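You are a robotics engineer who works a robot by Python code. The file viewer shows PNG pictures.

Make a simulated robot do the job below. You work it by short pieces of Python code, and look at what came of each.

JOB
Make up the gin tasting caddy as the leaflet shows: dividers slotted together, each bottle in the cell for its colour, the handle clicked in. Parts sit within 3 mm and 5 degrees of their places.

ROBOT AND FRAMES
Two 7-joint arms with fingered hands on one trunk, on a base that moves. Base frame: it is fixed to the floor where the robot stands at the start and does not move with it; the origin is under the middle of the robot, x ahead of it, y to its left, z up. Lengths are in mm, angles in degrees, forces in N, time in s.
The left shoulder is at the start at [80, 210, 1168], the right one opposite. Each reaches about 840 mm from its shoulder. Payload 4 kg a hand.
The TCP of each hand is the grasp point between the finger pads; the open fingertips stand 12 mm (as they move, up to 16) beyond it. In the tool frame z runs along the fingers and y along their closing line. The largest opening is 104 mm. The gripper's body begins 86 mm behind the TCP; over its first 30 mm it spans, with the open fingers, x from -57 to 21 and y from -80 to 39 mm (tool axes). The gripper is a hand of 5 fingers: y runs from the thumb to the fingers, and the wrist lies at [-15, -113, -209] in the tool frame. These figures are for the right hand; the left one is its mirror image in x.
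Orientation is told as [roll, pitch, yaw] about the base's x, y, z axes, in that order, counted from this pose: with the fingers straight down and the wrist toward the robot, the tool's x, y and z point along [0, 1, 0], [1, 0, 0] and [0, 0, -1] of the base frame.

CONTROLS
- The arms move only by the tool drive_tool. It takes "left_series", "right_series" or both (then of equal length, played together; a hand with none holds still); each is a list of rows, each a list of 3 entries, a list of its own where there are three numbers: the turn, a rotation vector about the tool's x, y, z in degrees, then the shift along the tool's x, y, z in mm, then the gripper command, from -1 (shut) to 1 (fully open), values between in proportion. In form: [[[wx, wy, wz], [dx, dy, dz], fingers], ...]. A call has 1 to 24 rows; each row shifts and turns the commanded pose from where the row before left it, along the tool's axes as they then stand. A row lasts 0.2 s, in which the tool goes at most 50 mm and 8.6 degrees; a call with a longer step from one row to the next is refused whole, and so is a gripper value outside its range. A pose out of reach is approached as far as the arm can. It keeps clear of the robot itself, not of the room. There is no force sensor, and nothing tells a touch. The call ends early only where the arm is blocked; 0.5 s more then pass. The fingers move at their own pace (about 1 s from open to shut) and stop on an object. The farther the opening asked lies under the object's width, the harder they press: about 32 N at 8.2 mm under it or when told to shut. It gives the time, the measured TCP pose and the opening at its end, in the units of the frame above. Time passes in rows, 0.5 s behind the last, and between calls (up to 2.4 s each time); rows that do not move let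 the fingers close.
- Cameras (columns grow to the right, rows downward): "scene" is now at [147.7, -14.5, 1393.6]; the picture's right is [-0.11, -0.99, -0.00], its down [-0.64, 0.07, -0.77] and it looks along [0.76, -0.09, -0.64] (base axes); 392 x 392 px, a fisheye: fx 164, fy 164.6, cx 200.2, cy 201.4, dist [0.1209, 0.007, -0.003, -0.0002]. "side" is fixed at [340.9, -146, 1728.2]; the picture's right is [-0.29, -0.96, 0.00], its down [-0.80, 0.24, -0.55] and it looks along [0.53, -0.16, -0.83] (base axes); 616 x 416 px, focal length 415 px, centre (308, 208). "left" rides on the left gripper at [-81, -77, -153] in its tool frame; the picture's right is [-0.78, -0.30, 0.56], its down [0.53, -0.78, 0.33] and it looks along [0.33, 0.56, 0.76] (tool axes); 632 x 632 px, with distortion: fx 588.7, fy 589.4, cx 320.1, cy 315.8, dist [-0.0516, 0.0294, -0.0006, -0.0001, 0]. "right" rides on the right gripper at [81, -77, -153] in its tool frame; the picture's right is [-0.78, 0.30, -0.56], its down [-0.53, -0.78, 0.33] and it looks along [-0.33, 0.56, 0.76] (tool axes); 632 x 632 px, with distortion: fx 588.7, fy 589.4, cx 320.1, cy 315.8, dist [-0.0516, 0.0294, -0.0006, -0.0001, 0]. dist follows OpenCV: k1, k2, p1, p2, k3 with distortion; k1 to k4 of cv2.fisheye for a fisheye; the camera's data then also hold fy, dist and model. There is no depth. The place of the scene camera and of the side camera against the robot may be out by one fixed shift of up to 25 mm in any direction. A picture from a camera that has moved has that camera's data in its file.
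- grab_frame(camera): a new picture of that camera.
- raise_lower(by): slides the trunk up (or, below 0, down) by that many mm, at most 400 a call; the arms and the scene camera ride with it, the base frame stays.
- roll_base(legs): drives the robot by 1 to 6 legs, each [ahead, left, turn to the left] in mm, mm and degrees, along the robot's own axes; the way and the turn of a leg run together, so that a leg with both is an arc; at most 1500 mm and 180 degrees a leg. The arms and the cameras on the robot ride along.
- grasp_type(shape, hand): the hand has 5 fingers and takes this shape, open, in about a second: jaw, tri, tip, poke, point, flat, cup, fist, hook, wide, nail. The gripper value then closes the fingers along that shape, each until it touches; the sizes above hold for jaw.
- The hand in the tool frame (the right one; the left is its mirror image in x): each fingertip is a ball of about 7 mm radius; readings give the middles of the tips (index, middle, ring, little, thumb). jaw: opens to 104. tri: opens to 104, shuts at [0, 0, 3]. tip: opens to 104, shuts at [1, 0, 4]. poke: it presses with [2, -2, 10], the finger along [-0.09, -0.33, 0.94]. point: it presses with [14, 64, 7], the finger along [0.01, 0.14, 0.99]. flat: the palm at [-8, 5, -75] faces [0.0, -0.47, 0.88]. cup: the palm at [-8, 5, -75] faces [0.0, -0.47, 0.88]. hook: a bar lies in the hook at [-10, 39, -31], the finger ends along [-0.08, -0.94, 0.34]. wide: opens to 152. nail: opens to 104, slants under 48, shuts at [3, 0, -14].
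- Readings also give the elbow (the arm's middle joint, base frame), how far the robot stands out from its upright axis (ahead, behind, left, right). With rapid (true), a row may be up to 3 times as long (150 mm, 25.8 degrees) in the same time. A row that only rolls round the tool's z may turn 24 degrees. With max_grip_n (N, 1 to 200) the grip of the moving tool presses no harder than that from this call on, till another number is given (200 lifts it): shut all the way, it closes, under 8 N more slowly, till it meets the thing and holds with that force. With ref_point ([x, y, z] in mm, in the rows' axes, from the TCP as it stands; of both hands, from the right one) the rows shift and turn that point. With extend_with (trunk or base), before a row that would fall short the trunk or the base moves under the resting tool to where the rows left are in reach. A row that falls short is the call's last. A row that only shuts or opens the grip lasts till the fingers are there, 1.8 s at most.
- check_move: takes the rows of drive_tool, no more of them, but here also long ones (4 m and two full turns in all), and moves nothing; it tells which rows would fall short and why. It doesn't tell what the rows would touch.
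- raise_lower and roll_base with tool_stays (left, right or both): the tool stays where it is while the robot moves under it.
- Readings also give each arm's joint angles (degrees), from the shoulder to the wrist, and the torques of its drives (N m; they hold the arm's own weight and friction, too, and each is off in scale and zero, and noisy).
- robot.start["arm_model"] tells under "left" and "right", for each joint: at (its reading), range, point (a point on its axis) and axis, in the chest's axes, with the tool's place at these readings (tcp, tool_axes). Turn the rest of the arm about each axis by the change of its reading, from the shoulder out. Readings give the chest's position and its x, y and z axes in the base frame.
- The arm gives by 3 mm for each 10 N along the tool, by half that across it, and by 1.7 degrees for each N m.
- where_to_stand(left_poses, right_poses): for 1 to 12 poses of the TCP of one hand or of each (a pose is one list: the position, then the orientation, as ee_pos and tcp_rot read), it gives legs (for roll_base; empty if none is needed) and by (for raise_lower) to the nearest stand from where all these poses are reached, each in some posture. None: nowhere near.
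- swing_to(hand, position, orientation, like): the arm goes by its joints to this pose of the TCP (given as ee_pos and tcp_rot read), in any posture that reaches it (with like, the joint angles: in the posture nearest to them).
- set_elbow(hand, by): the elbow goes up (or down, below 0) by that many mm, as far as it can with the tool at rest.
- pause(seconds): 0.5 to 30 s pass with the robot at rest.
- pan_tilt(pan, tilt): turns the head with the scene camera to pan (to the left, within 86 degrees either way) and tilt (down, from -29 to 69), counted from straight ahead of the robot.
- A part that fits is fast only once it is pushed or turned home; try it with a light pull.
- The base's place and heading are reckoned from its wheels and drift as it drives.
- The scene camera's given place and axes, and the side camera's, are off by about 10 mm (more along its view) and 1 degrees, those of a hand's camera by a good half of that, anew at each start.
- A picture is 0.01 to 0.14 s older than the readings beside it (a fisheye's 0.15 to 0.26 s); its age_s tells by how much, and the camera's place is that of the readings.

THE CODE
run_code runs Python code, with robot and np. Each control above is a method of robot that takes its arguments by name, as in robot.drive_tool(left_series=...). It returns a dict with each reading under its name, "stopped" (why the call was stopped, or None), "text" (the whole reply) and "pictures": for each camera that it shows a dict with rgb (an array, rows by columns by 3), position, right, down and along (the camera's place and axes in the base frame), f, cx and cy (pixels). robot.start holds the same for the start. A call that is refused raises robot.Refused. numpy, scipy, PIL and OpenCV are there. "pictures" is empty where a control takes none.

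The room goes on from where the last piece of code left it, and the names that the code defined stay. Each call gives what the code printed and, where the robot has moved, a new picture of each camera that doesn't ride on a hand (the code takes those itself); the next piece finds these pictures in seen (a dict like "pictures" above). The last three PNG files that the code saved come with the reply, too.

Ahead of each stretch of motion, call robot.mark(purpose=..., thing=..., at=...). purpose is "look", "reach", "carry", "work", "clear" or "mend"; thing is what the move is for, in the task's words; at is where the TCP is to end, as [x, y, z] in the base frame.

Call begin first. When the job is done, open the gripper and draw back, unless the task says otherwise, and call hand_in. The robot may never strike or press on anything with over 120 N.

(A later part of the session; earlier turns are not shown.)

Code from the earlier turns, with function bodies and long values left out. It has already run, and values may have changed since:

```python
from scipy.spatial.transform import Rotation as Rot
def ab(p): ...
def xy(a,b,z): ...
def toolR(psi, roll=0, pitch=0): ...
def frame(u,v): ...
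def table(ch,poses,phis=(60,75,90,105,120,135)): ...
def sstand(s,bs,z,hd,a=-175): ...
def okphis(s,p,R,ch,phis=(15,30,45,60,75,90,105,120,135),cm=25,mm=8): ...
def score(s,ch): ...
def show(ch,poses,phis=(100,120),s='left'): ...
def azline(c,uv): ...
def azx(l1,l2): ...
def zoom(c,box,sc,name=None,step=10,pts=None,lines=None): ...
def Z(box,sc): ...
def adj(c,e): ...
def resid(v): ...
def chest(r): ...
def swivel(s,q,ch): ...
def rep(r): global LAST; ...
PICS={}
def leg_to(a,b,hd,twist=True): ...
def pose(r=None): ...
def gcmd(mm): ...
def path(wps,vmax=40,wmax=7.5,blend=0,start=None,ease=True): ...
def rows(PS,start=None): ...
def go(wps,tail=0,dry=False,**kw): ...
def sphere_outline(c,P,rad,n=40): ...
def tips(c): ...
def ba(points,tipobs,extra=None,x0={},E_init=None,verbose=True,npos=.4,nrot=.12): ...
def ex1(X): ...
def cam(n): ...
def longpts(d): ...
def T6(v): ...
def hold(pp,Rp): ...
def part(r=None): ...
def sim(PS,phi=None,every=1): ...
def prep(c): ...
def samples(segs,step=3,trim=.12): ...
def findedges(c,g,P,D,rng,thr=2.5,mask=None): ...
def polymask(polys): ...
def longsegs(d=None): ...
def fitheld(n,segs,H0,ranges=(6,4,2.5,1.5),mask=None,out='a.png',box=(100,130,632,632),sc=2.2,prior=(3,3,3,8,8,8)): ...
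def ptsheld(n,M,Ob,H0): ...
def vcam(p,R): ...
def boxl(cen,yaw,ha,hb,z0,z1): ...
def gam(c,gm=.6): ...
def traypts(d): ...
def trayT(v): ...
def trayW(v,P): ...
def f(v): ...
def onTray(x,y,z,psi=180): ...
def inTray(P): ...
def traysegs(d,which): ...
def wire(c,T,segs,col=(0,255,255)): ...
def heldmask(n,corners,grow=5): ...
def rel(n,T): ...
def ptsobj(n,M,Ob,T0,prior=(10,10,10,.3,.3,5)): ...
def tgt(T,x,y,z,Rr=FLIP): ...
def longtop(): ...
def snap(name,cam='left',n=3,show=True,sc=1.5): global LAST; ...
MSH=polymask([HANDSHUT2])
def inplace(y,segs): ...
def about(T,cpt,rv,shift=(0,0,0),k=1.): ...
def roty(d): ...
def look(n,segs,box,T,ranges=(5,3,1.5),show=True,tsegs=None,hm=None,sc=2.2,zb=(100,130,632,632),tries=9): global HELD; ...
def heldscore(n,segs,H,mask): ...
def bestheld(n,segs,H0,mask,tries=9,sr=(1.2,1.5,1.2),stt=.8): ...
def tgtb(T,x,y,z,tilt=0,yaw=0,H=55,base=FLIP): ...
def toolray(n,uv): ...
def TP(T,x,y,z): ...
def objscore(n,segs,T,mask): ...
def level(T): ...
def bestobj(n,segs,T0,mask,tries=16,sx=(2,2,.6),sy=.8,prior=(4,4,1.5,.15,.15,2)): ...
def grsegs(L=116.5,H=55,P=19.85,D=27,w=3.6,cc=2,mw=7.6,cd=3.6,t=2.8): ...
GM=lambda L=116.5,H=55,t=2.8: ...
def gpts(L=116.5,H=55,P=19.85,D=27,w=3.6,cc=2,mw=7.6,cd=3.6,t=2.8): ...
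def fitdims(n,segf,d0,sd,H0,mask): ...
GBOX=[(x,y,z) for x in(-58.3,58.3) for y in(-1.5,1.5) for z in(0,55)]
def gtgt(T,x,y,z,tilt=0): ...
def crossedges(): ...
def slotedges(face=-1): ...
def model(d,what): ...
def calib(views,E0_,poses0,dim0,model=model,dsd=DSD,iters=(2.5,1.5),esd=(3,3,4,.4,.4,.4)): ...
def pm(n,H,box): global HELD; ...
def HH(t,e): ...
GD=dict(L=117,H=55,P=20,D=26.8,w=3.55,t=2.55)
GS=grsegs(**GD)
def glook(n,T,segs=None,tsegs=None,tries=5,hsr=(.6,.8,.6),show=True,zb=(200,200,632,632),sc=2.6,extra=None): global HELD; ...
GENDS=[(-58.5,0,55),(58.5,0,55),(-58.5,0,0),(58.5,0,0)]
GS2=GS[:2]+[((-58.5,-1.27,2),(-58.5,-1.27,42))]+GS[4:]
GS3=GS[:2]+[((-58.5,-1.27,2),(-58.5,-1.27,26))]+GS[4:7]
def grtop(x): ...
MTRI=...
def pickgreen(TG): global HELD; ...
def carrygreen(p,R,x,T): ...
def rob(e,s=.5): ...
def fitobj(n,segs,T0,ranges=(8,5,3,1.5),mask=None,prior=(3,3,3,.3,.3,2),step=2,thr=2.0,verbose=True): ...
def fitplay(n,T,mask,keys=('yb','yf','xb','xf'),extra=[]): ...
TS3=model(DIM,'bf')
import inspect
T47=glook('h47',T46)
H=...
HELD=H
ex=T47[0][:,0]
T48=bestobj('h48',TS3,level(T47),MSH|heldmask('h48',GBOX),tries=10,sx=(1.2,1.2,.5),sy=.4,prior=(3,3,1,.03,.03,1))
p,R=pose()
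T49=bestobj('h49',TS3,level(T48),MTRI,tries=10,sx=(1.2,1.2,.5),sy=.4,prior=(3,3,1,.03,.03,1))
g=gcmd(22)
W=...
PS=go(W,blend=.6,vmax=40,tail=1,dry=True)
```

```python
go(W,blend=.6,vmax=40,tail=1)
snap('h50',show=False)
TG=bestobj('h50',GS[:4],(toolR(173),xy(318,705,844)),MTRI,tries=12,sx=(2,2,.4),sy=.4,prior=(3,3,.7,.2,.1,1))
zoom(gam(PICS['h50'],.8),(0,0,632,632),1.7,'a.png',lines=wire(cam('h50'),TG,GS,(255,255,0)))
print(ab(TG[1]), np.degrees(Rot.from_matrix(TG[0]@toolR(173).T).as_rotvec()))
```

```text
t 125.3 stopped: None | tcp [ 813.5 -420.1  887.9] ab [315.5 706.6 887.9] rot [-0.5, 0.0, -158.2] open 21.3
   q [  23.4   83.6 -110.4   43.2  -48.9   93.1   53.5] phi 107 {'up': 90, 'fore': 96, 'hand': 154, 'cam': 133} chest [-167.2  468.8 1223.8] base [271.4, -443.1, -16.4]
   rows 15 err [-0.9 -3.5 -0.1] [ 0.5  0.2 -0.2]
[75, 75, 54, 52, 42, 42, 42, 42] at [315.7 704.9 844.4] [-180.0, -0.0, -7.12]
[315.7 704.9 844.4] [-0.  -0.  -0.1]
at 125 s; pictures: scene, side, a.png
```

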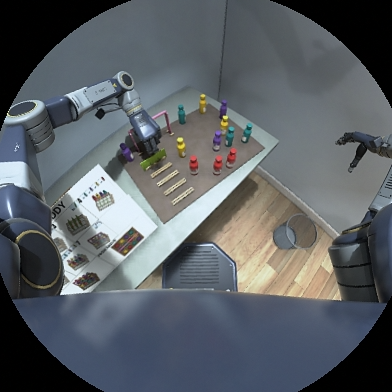

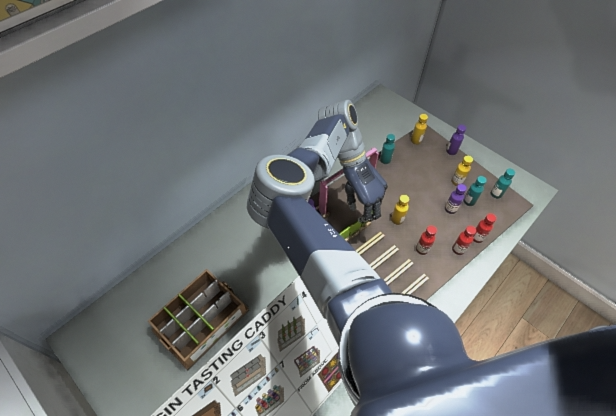

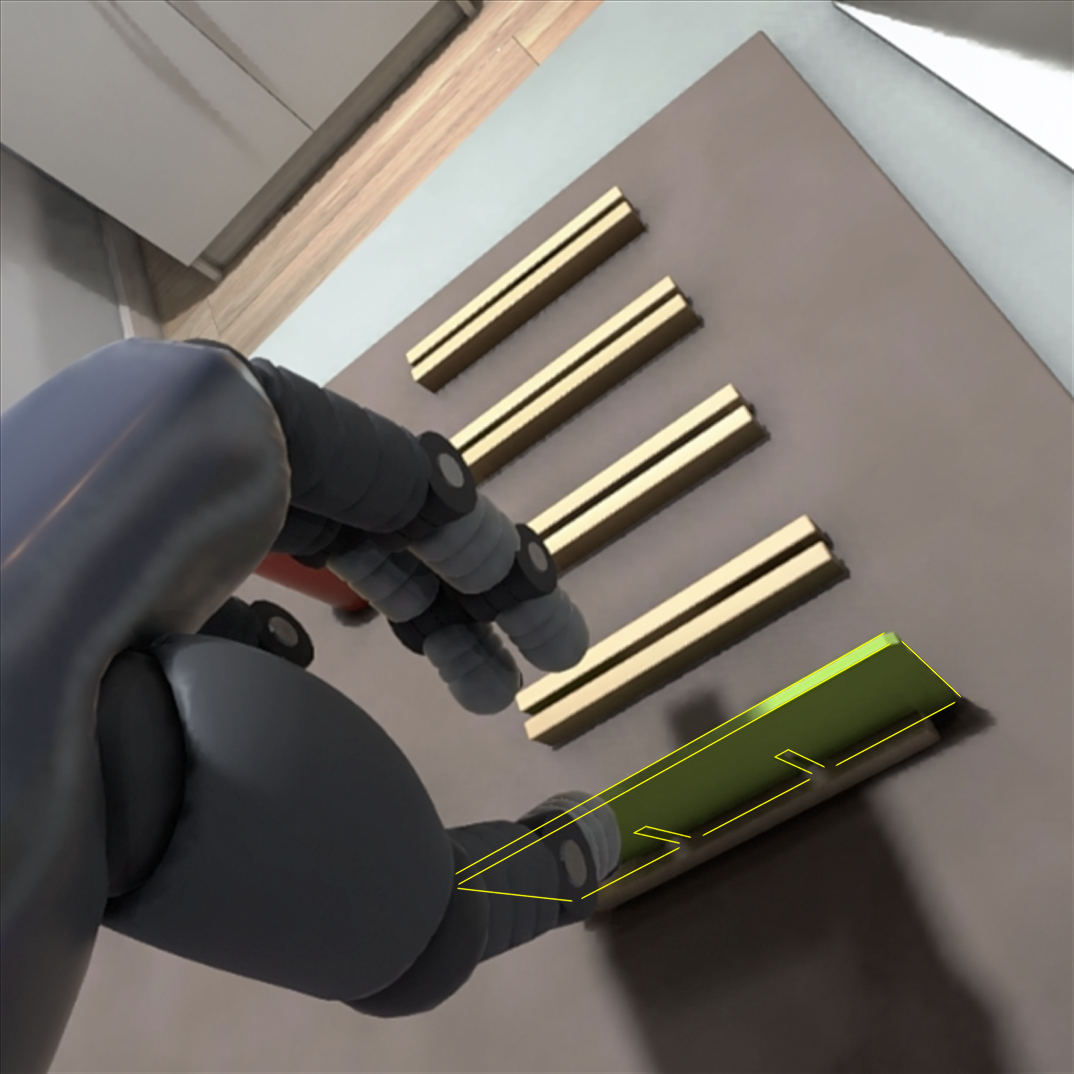

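```python
p,R=pickgreen(TG)
snap('h51',show=False)
print(HELD)
c=cam('h51'); pp,RR=part(PICS['h51']['read'])
zoom(gam(PICS['h51'],.8),(100,100,632,632),2,'a.png',lines=wire(c,(RR,pp),GS,(255,255,0)))
```

```text
t 126.7 stopped: None | tcp [ 812.  -418.   837.9] ab [315.2 704.1 837.9] rot [0.2, 0.2, -158.2] open 14.6
   q [  21.9   77.8 -111.6   38.4  -50.8   89.9   49.1] phi 107 {'up': 64, 'fore': 67, 'hand': 165, 'cam': 141} chest [-167.2  468.8 1223.8] base [271.4, -443.1, -16.4]
   rows 4 err [0.1 0.8 0.5] [-0.1 -0.3 -0.2]
t 127.8 stopped: None | tcp [ 812.1 -417.9  838.1] ab [315.3 704.  838.1] rot [0.2, 0.2, -158.2] open 0.0
   q [  21.9   77.9 -111.6   38.5  -50.8   89.9   49.2] phi 107 {'up': 65, 'fore': 67, 'hand': 165, 'cam': 141} chest [-167.2  468.8 1223.8] base [271.4, -443.1, -16.4]
[[-7.7, 5.9, 3.6], [7.4, 7.4, 3.2], [24.4, -6.5, -56.4], [36.3, -7.8, -63.2], [0.1, -6.4, 3.9]]
in hand [ 0.8 -0.5 -6.3]
(array([[ 1. ,  0.1,  0. ],
       [-0.1,  1. , -0.1],
       [-0. ,  0.1,  1. ]]), array([ 1.5, -1. , -7.3]))
at 128 s; pictures: scene, side, a.png
```

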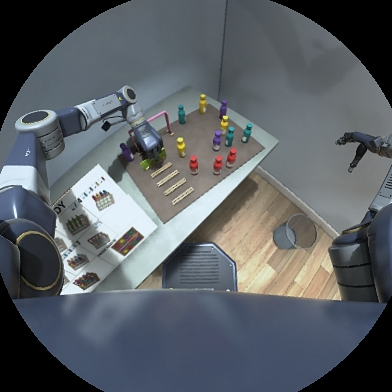

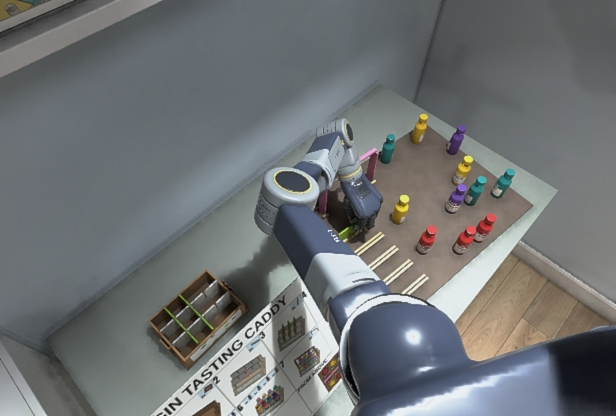

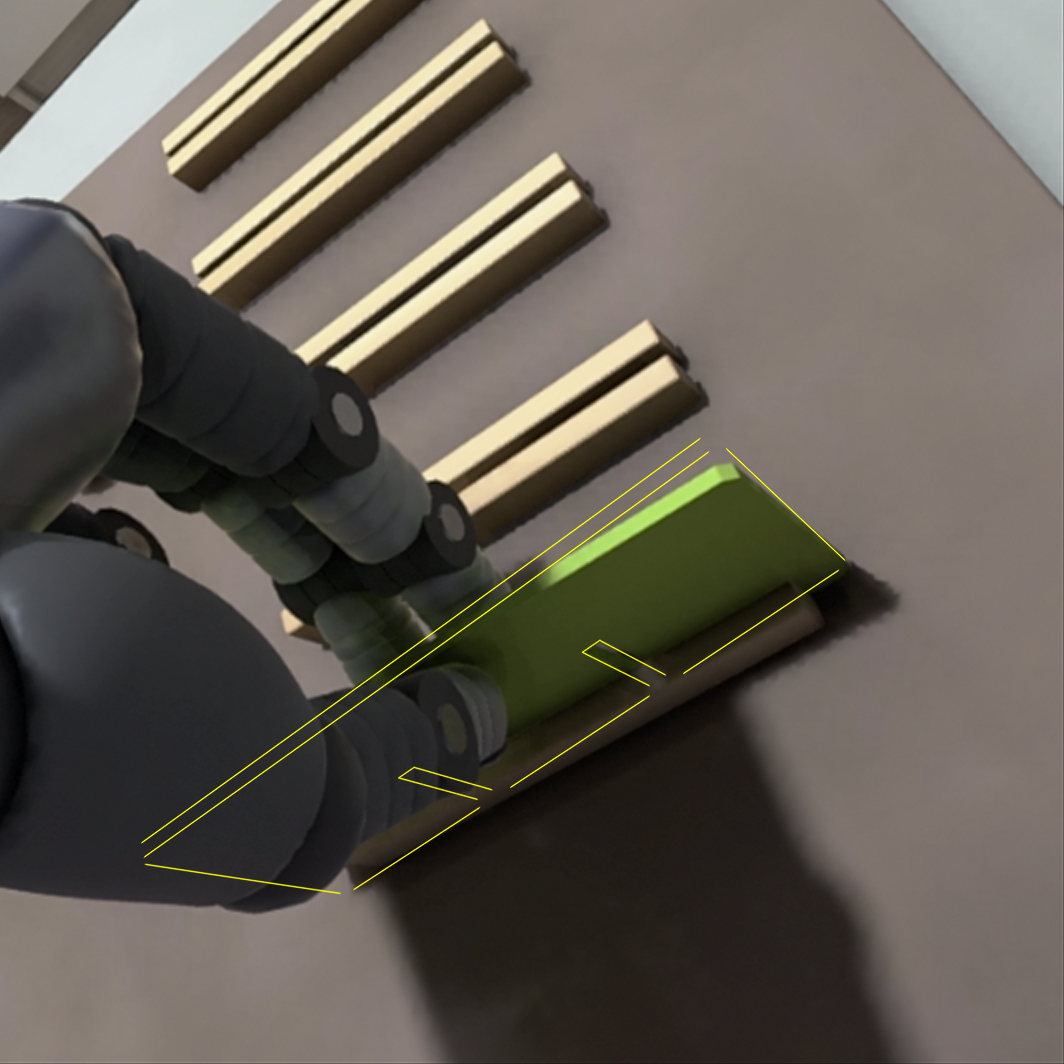

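```python
T49[1][2]=837.4
robot.mark(purpose='carry',thing='third short green divider',at=[float(v) for v in gtgt(T49,40,0,-45,0)[0]])
carrygreen(p,R,40,T49)
snap('h52',show=False)
HELD=bestheld('h52',GS,HELD,MSH,14,sr=(1.2,1.8,1.2),stt=.9)
T52=glook('h52',T49,tries=3)
```

```text
t 132.4 stopped: None | tcp [726.6 -35.3 901.3] ab [426.  328.  901.3] rot [0.0, -3.5, 116.3] open 0.0
   q [  70.1  100.5 -127.8   90.8  -98.8   87.9  -26.5] phi 125 {'up': 161, 'fore': 101, 'hand': 95, 'cam': 209} chest [-166.2  467.1 1224.1] base [271.4, -443.1, -16.4]
   rows 22 err [ 0.7  0.3 -2.9] [0.1 0.2 0.1]
[74, 64, 63, 63, 62, 58, 57, 54, 53, 52, 51, 43, 25, 20] held: t [-4.1  1.7 -9.4] yaw,pitch,roll [-0.2  4.6  5.2] n 97 med 0.13 sd [0.1, 0.33, 0.63, 0.14, 0.12, 0.11]
[75, 74, 74] held: t [ -4.4   0.5 -11.7] yaw,pitch,roll [-0.1  4.2  5.2] n 96 med 0.12 sd [0.1, 0.31, 0.6, 0.13, 0.12, 0.11]
[418, 418, 418, 418, 418, 418, 418, 418] at [422.  290.3 837.4] [0.01, -0.0, 1.88]
[[ 43.5  60.6  16.2]
 [ 34.5 -55.6  26.9]
 [ 43.1  65.7  71. ]
 [ 34.1 -50.5  81.6]]
torques [-0.55, 12.98, 2.76, -0.72, -0.29, 1.02, 0.1]
at 132 s; pictures: scene, side, a.png
```

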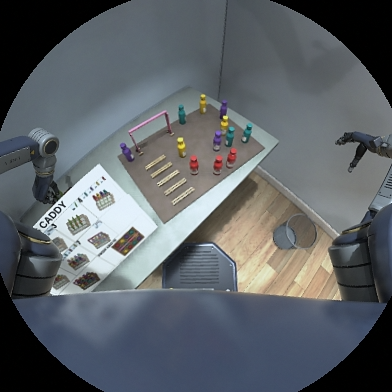

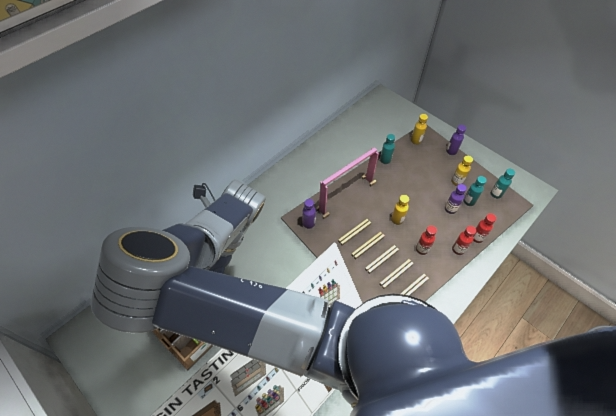

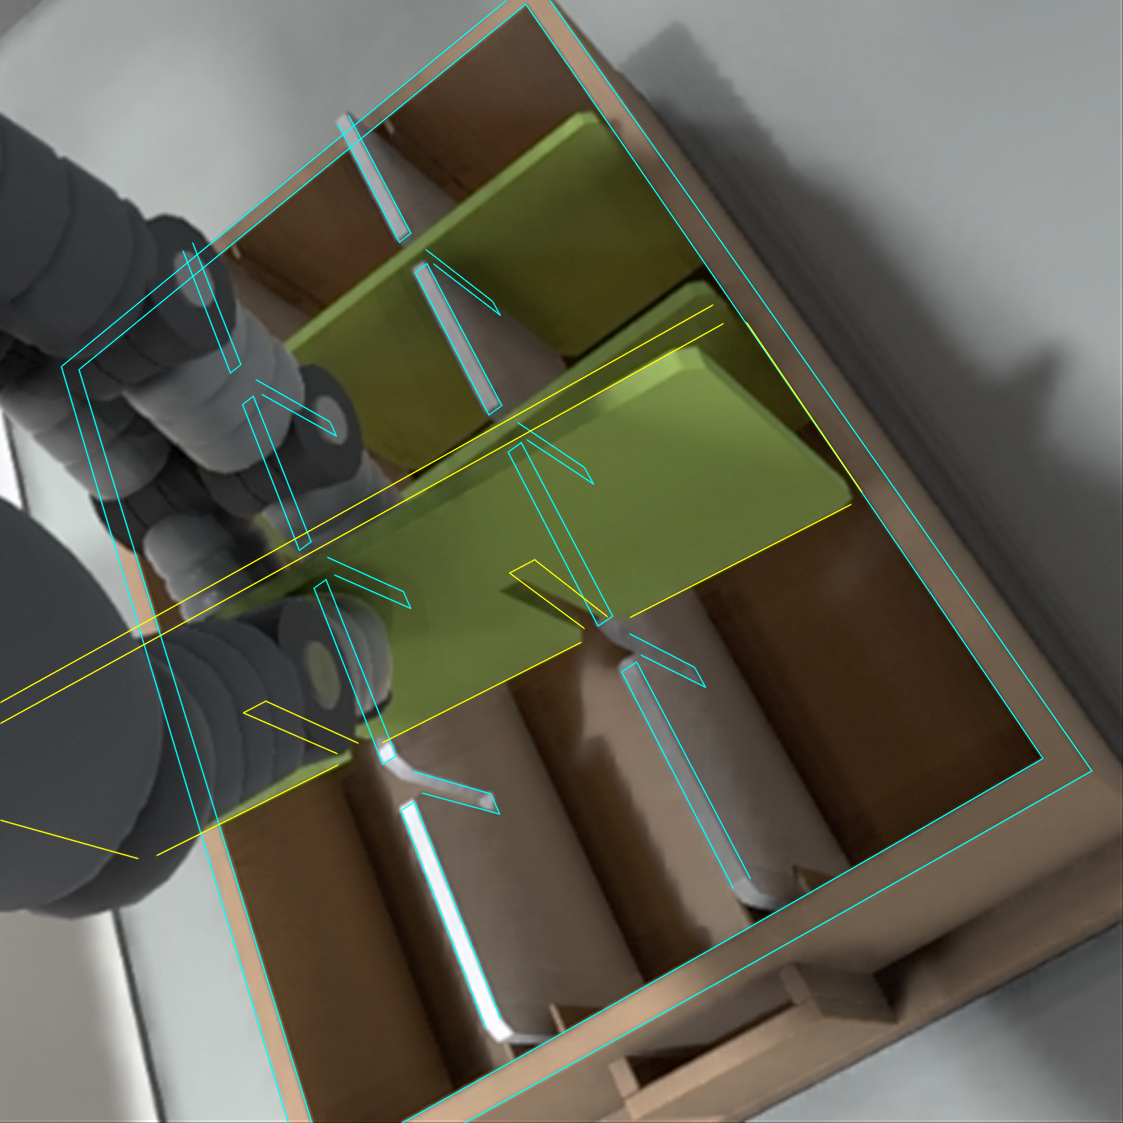

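```python
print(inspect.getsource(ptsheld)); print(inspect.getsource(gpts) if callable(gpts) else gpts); print(GD); print(GS2); print(GS3); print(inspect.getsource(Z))
zoom(gam(PICS['h52'],.7),(240,310,550,550),3.6,'a.png')
```

```text
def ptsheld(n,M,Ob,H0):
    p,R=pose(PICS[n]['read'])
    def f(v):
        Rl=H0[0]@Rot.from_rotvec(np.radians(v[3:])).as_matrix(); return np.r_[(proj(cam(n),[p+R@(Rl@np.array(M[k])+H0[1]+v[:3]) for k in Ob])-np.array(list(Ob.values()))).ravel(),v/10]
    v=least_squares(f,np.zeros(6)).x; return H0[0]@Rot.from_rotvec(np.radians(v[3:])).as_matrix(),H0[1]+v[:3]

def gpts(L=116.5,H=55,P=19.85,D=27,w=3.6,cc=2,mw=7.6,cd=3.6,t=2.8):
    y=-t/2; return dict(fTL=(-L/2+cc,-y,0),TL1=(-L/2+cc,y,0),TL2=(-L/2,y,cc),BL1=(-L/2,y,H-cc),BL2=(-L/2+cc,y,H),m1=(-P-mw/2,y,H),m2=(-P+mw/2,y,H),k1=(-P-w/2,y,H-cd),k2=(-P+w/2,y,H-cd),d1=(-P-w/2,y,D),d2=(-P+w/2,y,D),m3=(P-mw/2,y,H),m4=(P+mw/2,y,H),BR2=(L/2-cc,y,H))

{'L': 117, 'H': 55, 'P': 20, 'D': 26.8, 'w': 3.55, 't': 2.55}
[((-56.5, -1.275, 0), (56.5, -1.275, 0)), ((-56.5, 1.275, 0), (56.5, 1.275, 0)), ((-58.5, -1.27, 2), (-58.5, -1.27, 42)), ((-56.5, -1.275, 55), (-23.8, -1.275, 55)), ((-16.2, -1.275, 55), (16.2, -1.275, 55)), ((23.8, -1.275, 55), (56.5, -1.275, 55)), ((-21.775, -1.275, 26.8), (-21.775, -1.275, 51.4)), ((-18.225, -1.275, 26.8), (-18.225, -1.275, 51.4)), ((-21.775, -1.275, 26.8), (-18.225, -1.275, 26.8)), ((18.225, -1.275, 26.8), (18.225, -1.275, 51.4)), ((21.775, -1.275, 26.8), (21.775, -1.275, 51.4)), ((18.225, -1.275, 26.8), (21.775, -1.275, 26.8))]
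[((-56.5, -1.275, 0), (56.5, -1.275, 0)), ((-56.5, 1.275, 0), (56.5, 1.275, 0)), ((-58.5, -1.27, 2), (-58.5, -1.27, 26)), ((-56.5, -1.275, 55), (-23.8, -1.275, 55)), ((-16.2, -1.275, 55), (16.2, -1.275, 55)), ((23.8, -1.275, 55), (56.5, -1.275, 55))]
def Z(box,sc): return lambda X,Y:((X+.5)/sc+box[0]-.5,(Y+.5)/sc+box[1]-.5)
at 132 s; pictures: a.png
```

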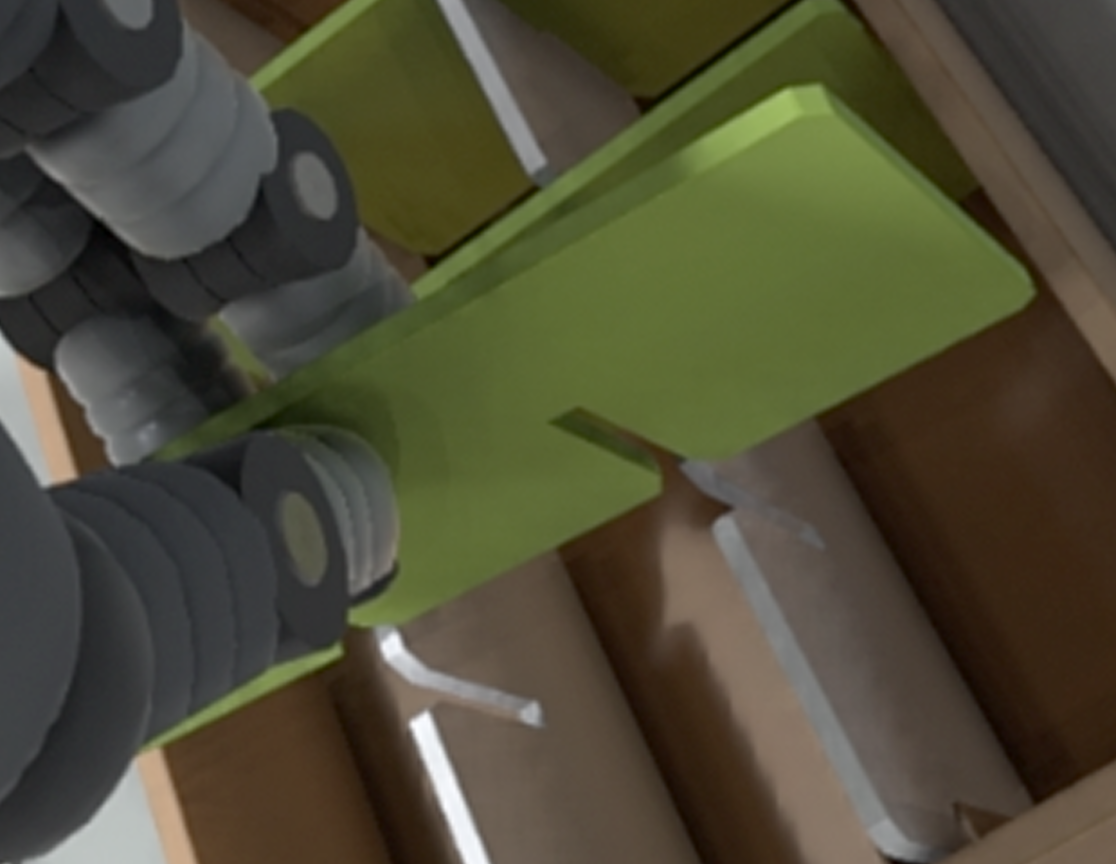

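```python
z=Z((240,310),3.6)
M=gpts(**GD)
Ob=dict(fTL=z(785,88),TL1=z(803,115),TL2=z(836,113),BL1=z(1034,290),BL2=z(1025,309),m1=z(727,459),m2=z(659,494),d1=z(578,406),d2=z(551,422),m3=z(380,626),m4=z(341,657))
H=ptsheld('h52',M,Ob,HH([1.5,-1,-7.3],[-2,3.3,.4])); print(H[1],Rot.from_matrix(H[0]).as_euler('ZXY',degrees=True))
HELD=fitheld('h52',GS,H,ranges=(2.5,1.5,1.2),mask=MSH,out='a.png',box=(200,260,600,600),sc=2.8)
T52=bestobj('h52',TS3,level(T52),MSH|heldmask('h52',GBOX),tries=10,sx=(1.2,1.2,.5),sy=.4,prior=(3,3,1,.03,.03,1))
print(rel('h52',T52)(GENDS))
```

```text
[ 1.3 -0.6 -8.3] [1.9 1.6 0.5]
held: t [ 1.9  0.3 -6.6] yaw,pitch,roll [ 2.1  1.9 -0.1] n 112 med 0.14 sd [0.1, 0.21, 0.42, 0.09, 0.14, 0.1]
[435, 435, 435, 434, 434, 434, 434, 432] at [422.  290.3 837.4] [0.01, -0.0, 1.88]
[[ 43.3  59.6  16.1]
 [ 29.9 -56.7  16.2]
 [ 44.7  59.4  71.1]
 [ 31.3 -56.8  71.2]]
at 132 s; pictures: a.png
```

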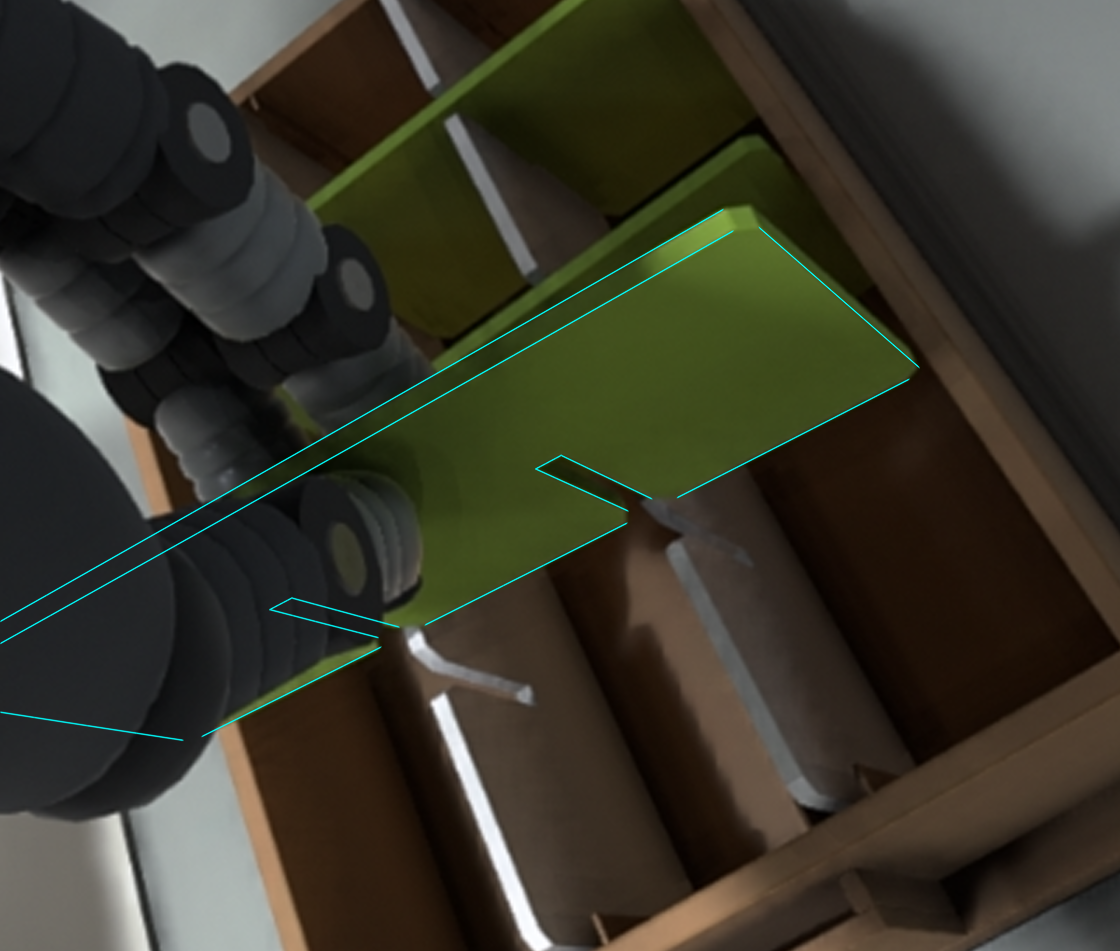

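```python
t=gtgt(T52,40,.3,13.5,1.0)
go([(t[0],t[1],-.99,3)],tail=2)
T53=glook('h53',T52,tries=1,zb=(200,260,600,632),sc=2.8)
```

```text
t 133.2 stopped: None | tcp [725.9 -37.7 900.5] ab [424.2 329.7 900.5] rot [-0.9, -2.1, 123.2] open 0.0
   q [  70.2   99.5 -126.7   88.8  -95.8   89.1  -22.6] phi 124 {'up': 158, 'fore': 107, 'hand': 99, 'cam': 214} chest [-166.1  467.  1224.1] base [271.4, -443.1, -16.4]
   rows 4 err [-0.6  0.3  1.2] [0.1 0.2 0.2]
[89] held: t [ 1.7  0.3 -6.7] yaw,pitch,roll [2.  1.9 0.1] n 96 med 0.14 sd [0.16, 0.19, 0.39, 0.09, 0.29, 0.15]
[506, 506, 506, 506, 506, 506, 506, 506] at [422.  289.7 837.4] [0.01, -0.0, 1.93]
[[ 40.3  58.4  15. ]
 [ 40.7 -58.6  13.7]
 [ 40.5  57.7  70. ]
 [ 40.8 -59.3  68.7]]
torques [-0.53, 12.34, 2.78, -0.68, -0.33, 0.91, 0.07]
at 133 s; pictures: scene, side, a.png
```

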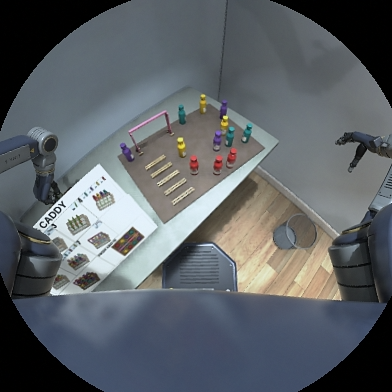

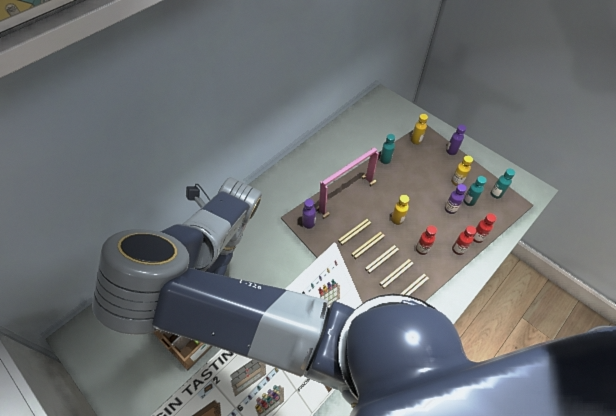

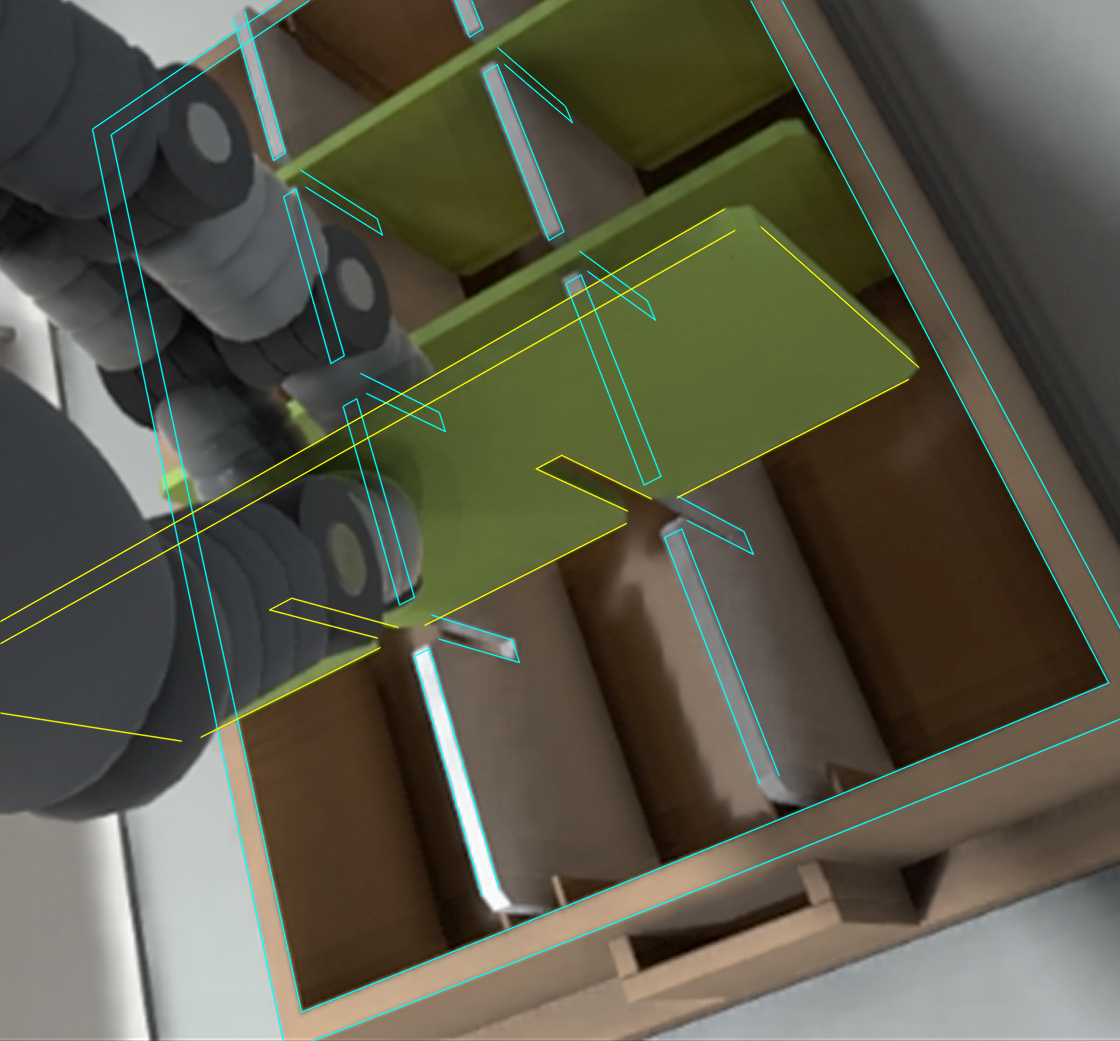

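```python
t1=gtgt(T53,39.9,.9,5,2.2); t2=gtgt(T53,39.9,1.1,-.3,2.5)
go([(t1[0],t1[1],-.99,4),(t2[0],t2[1],-.99,2.5)],tail=1)
T54=glook('h54',T53,tries=1,zb=(200,260,600,632),sc=2.8)
```

```text
t 134.8 stopped: None | tcp [722.4 -36.1 885.2] ab [422.  326.6 885.2] rot [-2.7, -1.9, 122.7] open 0.0
   q [  70.3   97.9 -128.4   89.8  -98.7   86.8  -19.7] phi 124 {'up': 152, 'fore': 94, 'hand': 93, 'cam': 207} chest [-166.2  467.  1224.1] base [271.4, -443.1, -16.4]
   rows 7 err [-3.3  1.5 -0.2] [ 0.1  0.  -0.3]
   camera reading differs by [ 2.9 -0.4 -0.2]
[102] held: t [ 1.9  0.4 -6.4] yaw,pitch,roll [ 2.1  2.  -0.1] n 111 med 0.13 sd [0.1, 0.21, 0.43, 0.09, 0.15, 0.1]
[471, 471, 471, 471, 470, 465, 370, 370] at [422.1 288.5 837.9] [0.01, -0.0, 1.93]
[[ 39.4  58.6   1.4]
 [ 38.6 -58.3  -4.2]
 [ 39.3  55.9  56.4]
 [ 38.5 -60.9  50.7]]
torques [-0.27, 12.53, 2.62, -0.03, -0.3, 0.89, 0.04]
at 135 s; pictures: scene, side, a.png
```

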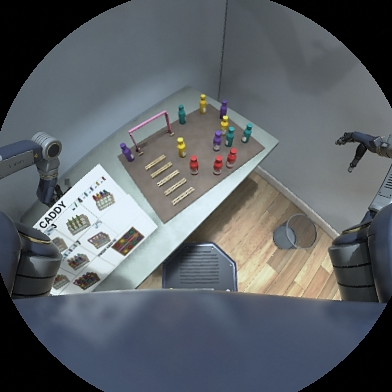

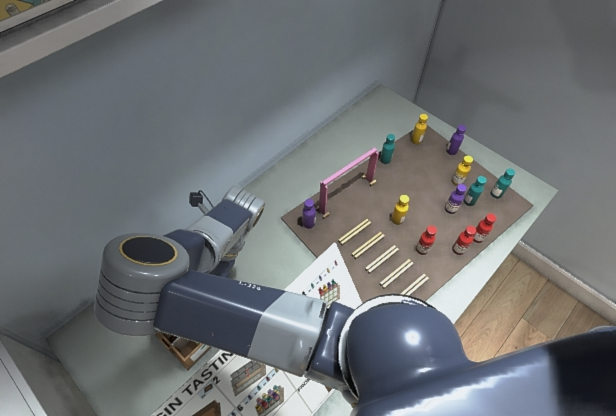

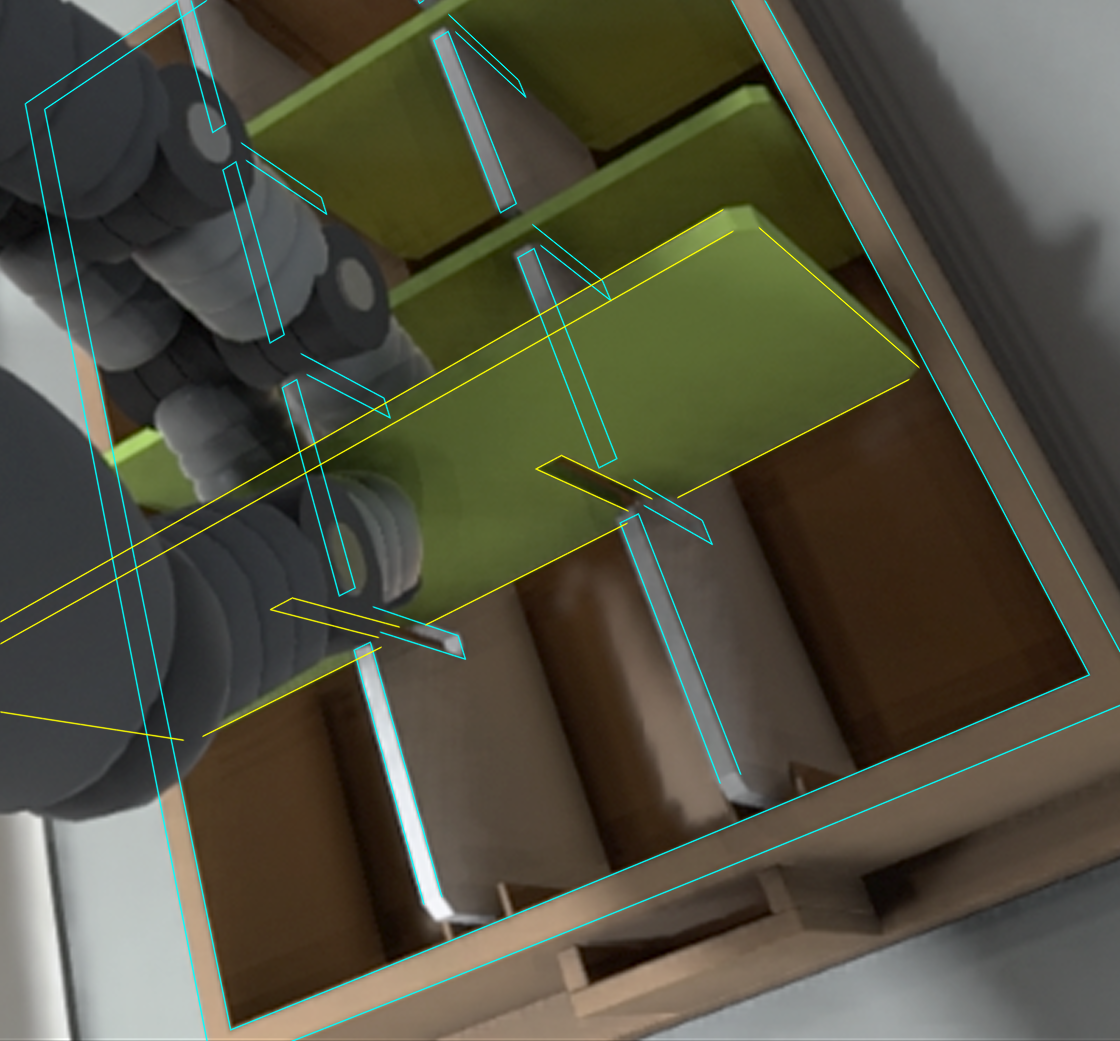

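```python
print(pose()[0], pose(PICS['h54']['read'])[0])
```

```text
[723.9 -36.3 885.1] [723.9 -36.3 885.1]
at 135 s; pictures: none, as the robot has not moved
```

```python
W=[gtgt(T54,39.7,-.3,-1.5,2.6)+(-.99,2),gtgt(T54,39.9,-.4,-4.5,1.3)+(-.99,2),gtgt(T54,40,-.1,-10,0)+(-.99,3)]
go(W,tail=1,ease=False)
T55=glook('h55',T54,tries=1,zb=(200,260,600,632),sc=2.8)
```

```text
t 136.0 stopped: None | tcp [726.5 -35.8 877.1] ab [425.7 328.3 877.1] rot [0.0, -2.0, 123.2] open 0.0
   q [  69.4   96.4 -128.5   86.3  -97.    87.4  -22.7] phi 124 {'up': 147, 'fore': 99, 'hand': 103, 'cam': 217} chest [-166.   467.  1224.1] base [271.4, -443.1, -16.4]
   rows 5 err [0.3 0.3 0.7] [ 0.1 -0.   0.1]
   camera reading differs by [ 0.5 -0.9  1.6]
[41] held: t [3.3 2.  0.8] yaw,pitch,roll [-1.5  2.2  1. ] n 62 med 0.2 sd [0.13, 0.33, 0.62, 0.29, 0.17, 0.33]
[460, 460, 460, 459, 459, 459, 458, 454] at [422.6 289.3 838.7] [0.0, -0.0, 1.93]
[[ 34.3  56.  -17.4]
 [ 42.  -60.7 -15.7]
 [ 33.9  56.8  37.6]
 [ 41.6 -59.9  39.3]]
torques [-0.47, 12.11, 2.43, -0.11, -0.33, 0.86, 0.1]
at 136 s; pictures: scene, side, a.png
```

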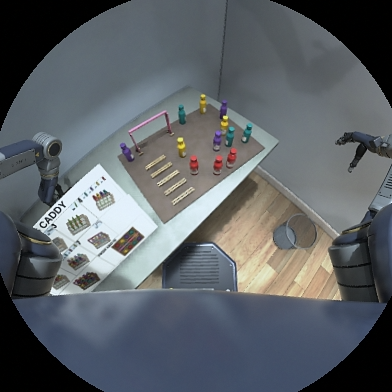

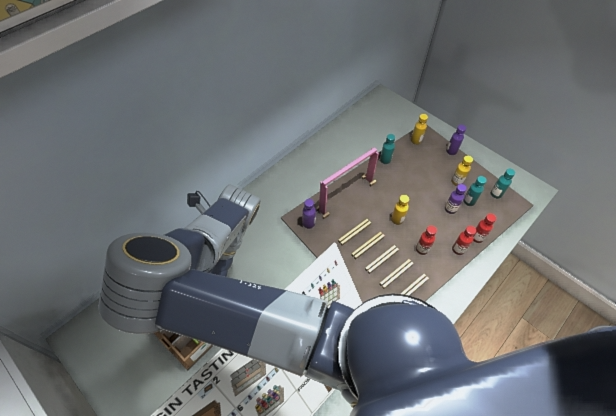

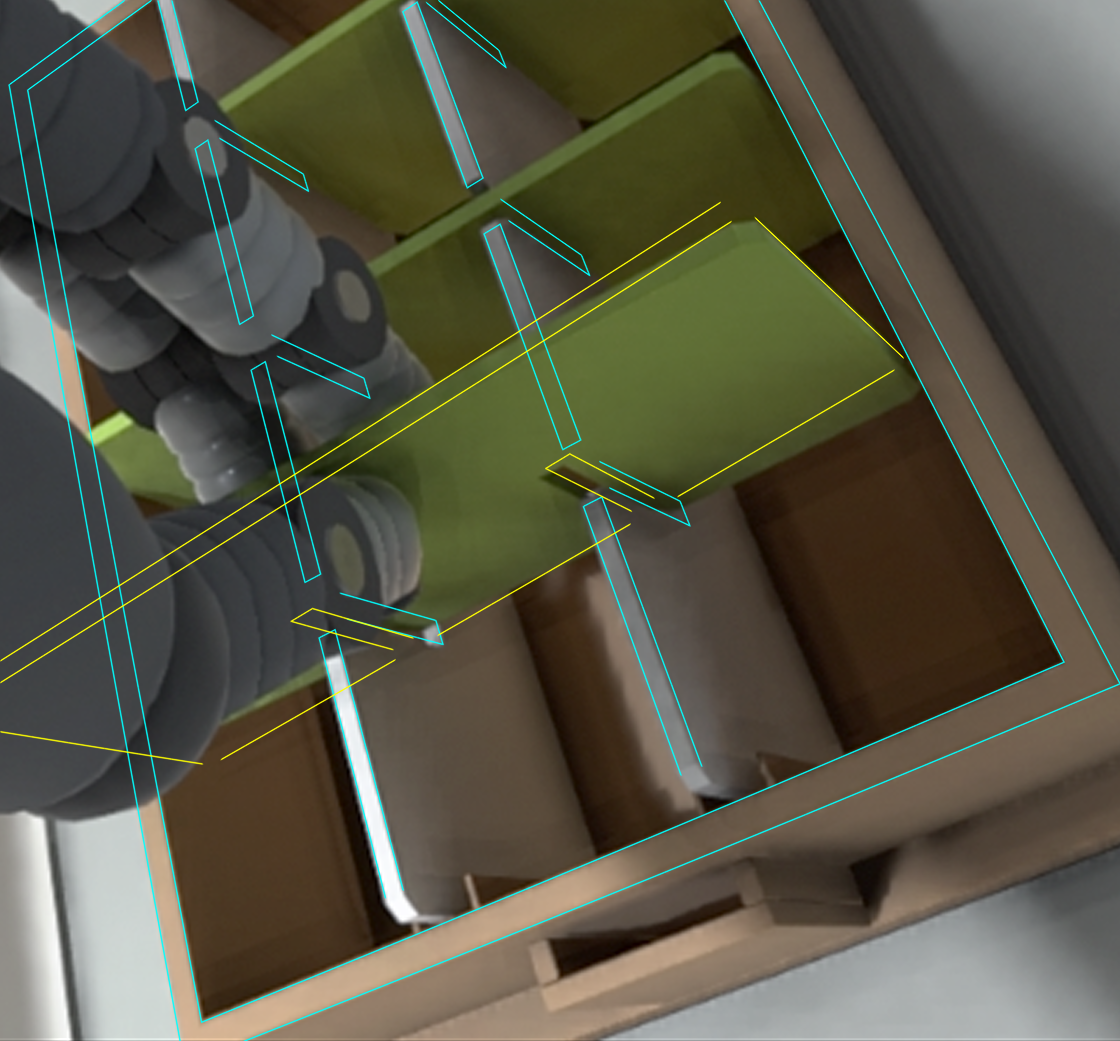

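```python
zoom(gam(PICS['h55'],.7),(240,310,550,550),3.6,'a.png')
H54=HH([1.9,.4,-6.4],[2.1,2,-.1])
HELD=bestheld('h55',GS2,H54,MSH,24,sr=(1.5,1.5,1.5),stt=.8)
print(rel('h55',T55)(GENDS))
c=cam('h55'); pp,RR=part(PICS['h55']['read'])
zoom(gam(PICS['h55'],.7),(240,310,550,550),3.6,'b.png',lines=wire(c,(RR,pp),GS,(255,255,0)))
```

```text
[94, 94, 94, 89, 89, 89, 87, 87, 87, 81, 79, 79, 74, 72, 72, 68, 57, 51, 47, 47, 44, 37, 26, 25] held: t [  0.3  -1.7 -10. ] yaw,pitch,roll [3.1 2.2 1. ] n 104 med 0.16 sd [0.09, 0.22, 0.44, 0.1, 0.16, 0.11]
[[ 42.8  59.1  -6.9]
 [ 41.1 -57.9  -4.8]
 [ 42.5  60.   48.1]
 [ 40.8 -56.9  50.2]]
at 136 s; pictures: a.png, b.png
```

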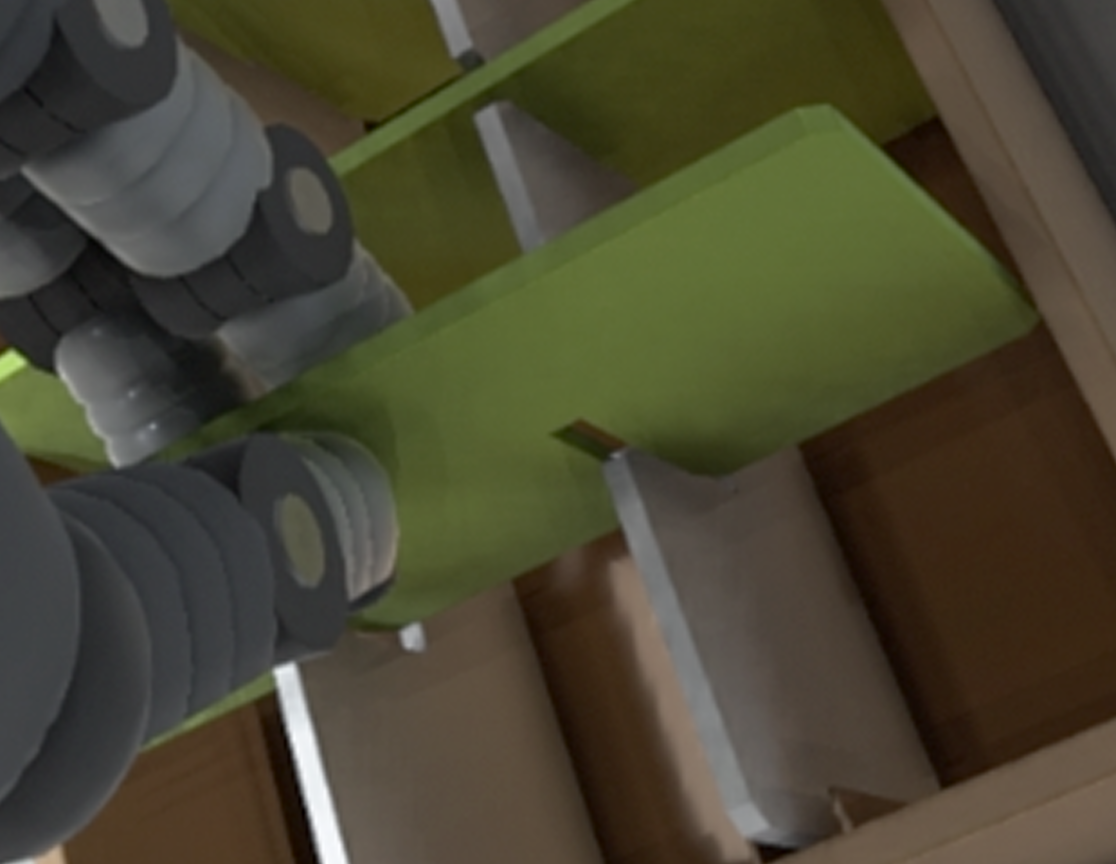

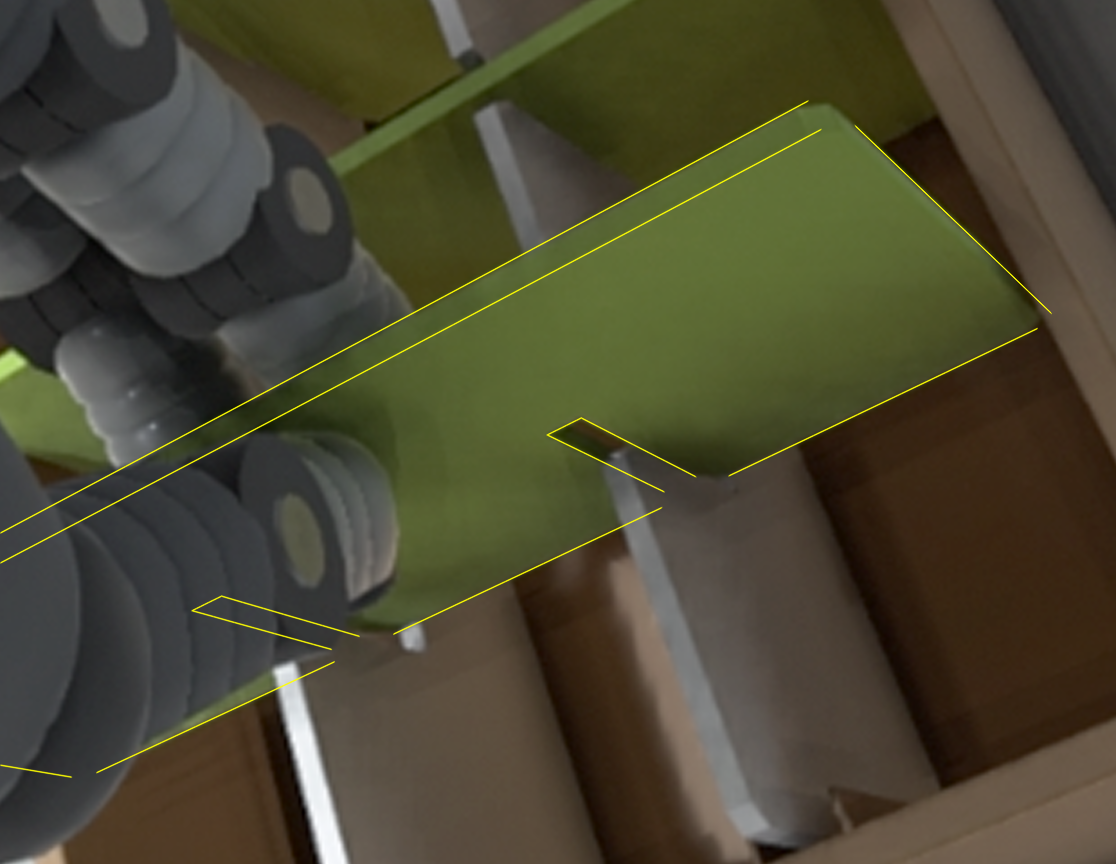

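```python
Ob=dict(fTL=z(795,107),TL1=z(812,134),TL2=z(846,130),BL2=z(1030,331),m1=z(730,474),d1=z(579,418),d2=z(552,433),m3=z(388,630))
H=ptsheld('h55',M,Ob,H54); print(H[1],Rot.from_matrix(H[0]).as_euler('ZXY',degrees=True))
for pr in ((3,3,3,8,8,8),(1,1,.3,8,8,8)):
    HELD=fitheld('h55',GS2,(H[0],H[1] if pr[2]>1 else np.array([1.9,0,-6.5])),ranges=(2.5,1.5,1.2),mask=MSH,out='a.png',box=(240,310,550,550),sc=3.6,prior=pr)
    T55=bestobj('h55',TS3,level(T55),MSH|heldmask('h55',GBOX),tries=6,sx=(1.2,1.2,.5),sy=.4,prior=(3,3,1,.03,.03,1))
    print(rel('h55',T55)(GENDS))
print(LAST['left_fingertips'])
```

```text
[ 1.5 -0.3 -7.5] [3.3 2.4 0.7]
held: t [ 1.9  0.3 -6.2] yaw,pitch,roll [3.2 2.8 0.7] n 100 med 0.11 sd [0.09, 0.23, 0.46, 0.1, 0.19, 0.12]
[462, 461, 461, 461, 442, 302] at [422.6 289.3 838.7] [0.0, -0.0, 1.93]
[[ 41.5  57.7 -10.4]
 [ 39.6 -59.3  -8.9]
 [ 40.6  58.4  44.6]
 [ 38.7 -58.5  46.1]]
held: t [ 1.8  0.2 -6.4] yaw,pitch,roll [3.2 2.7 0.6] n 100 med 0.11 sd [0.07, 0.15, 0.29, 0.08, 0.18, 0.11]
[462, 462, 462, 462, 304, 283] at [422.6 289.3 838.7] [0.0, -0.0, 1.93]
[[ 41.6  57.8 -10.1]
 [ 39.6 -59.2  -8.7]
 [ 40.8  58.5  44.9]
 [ 38.8 -58.5  46.3]]
[[-7.6, 5.2, 3.9], [9.3, 6.5, 3.2], [25.6, -3.8, -65.0], [37.6, -6.0, -70.8], [0.2, -5.8, 3.2]]
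at 136 s; pictures: a.png
```

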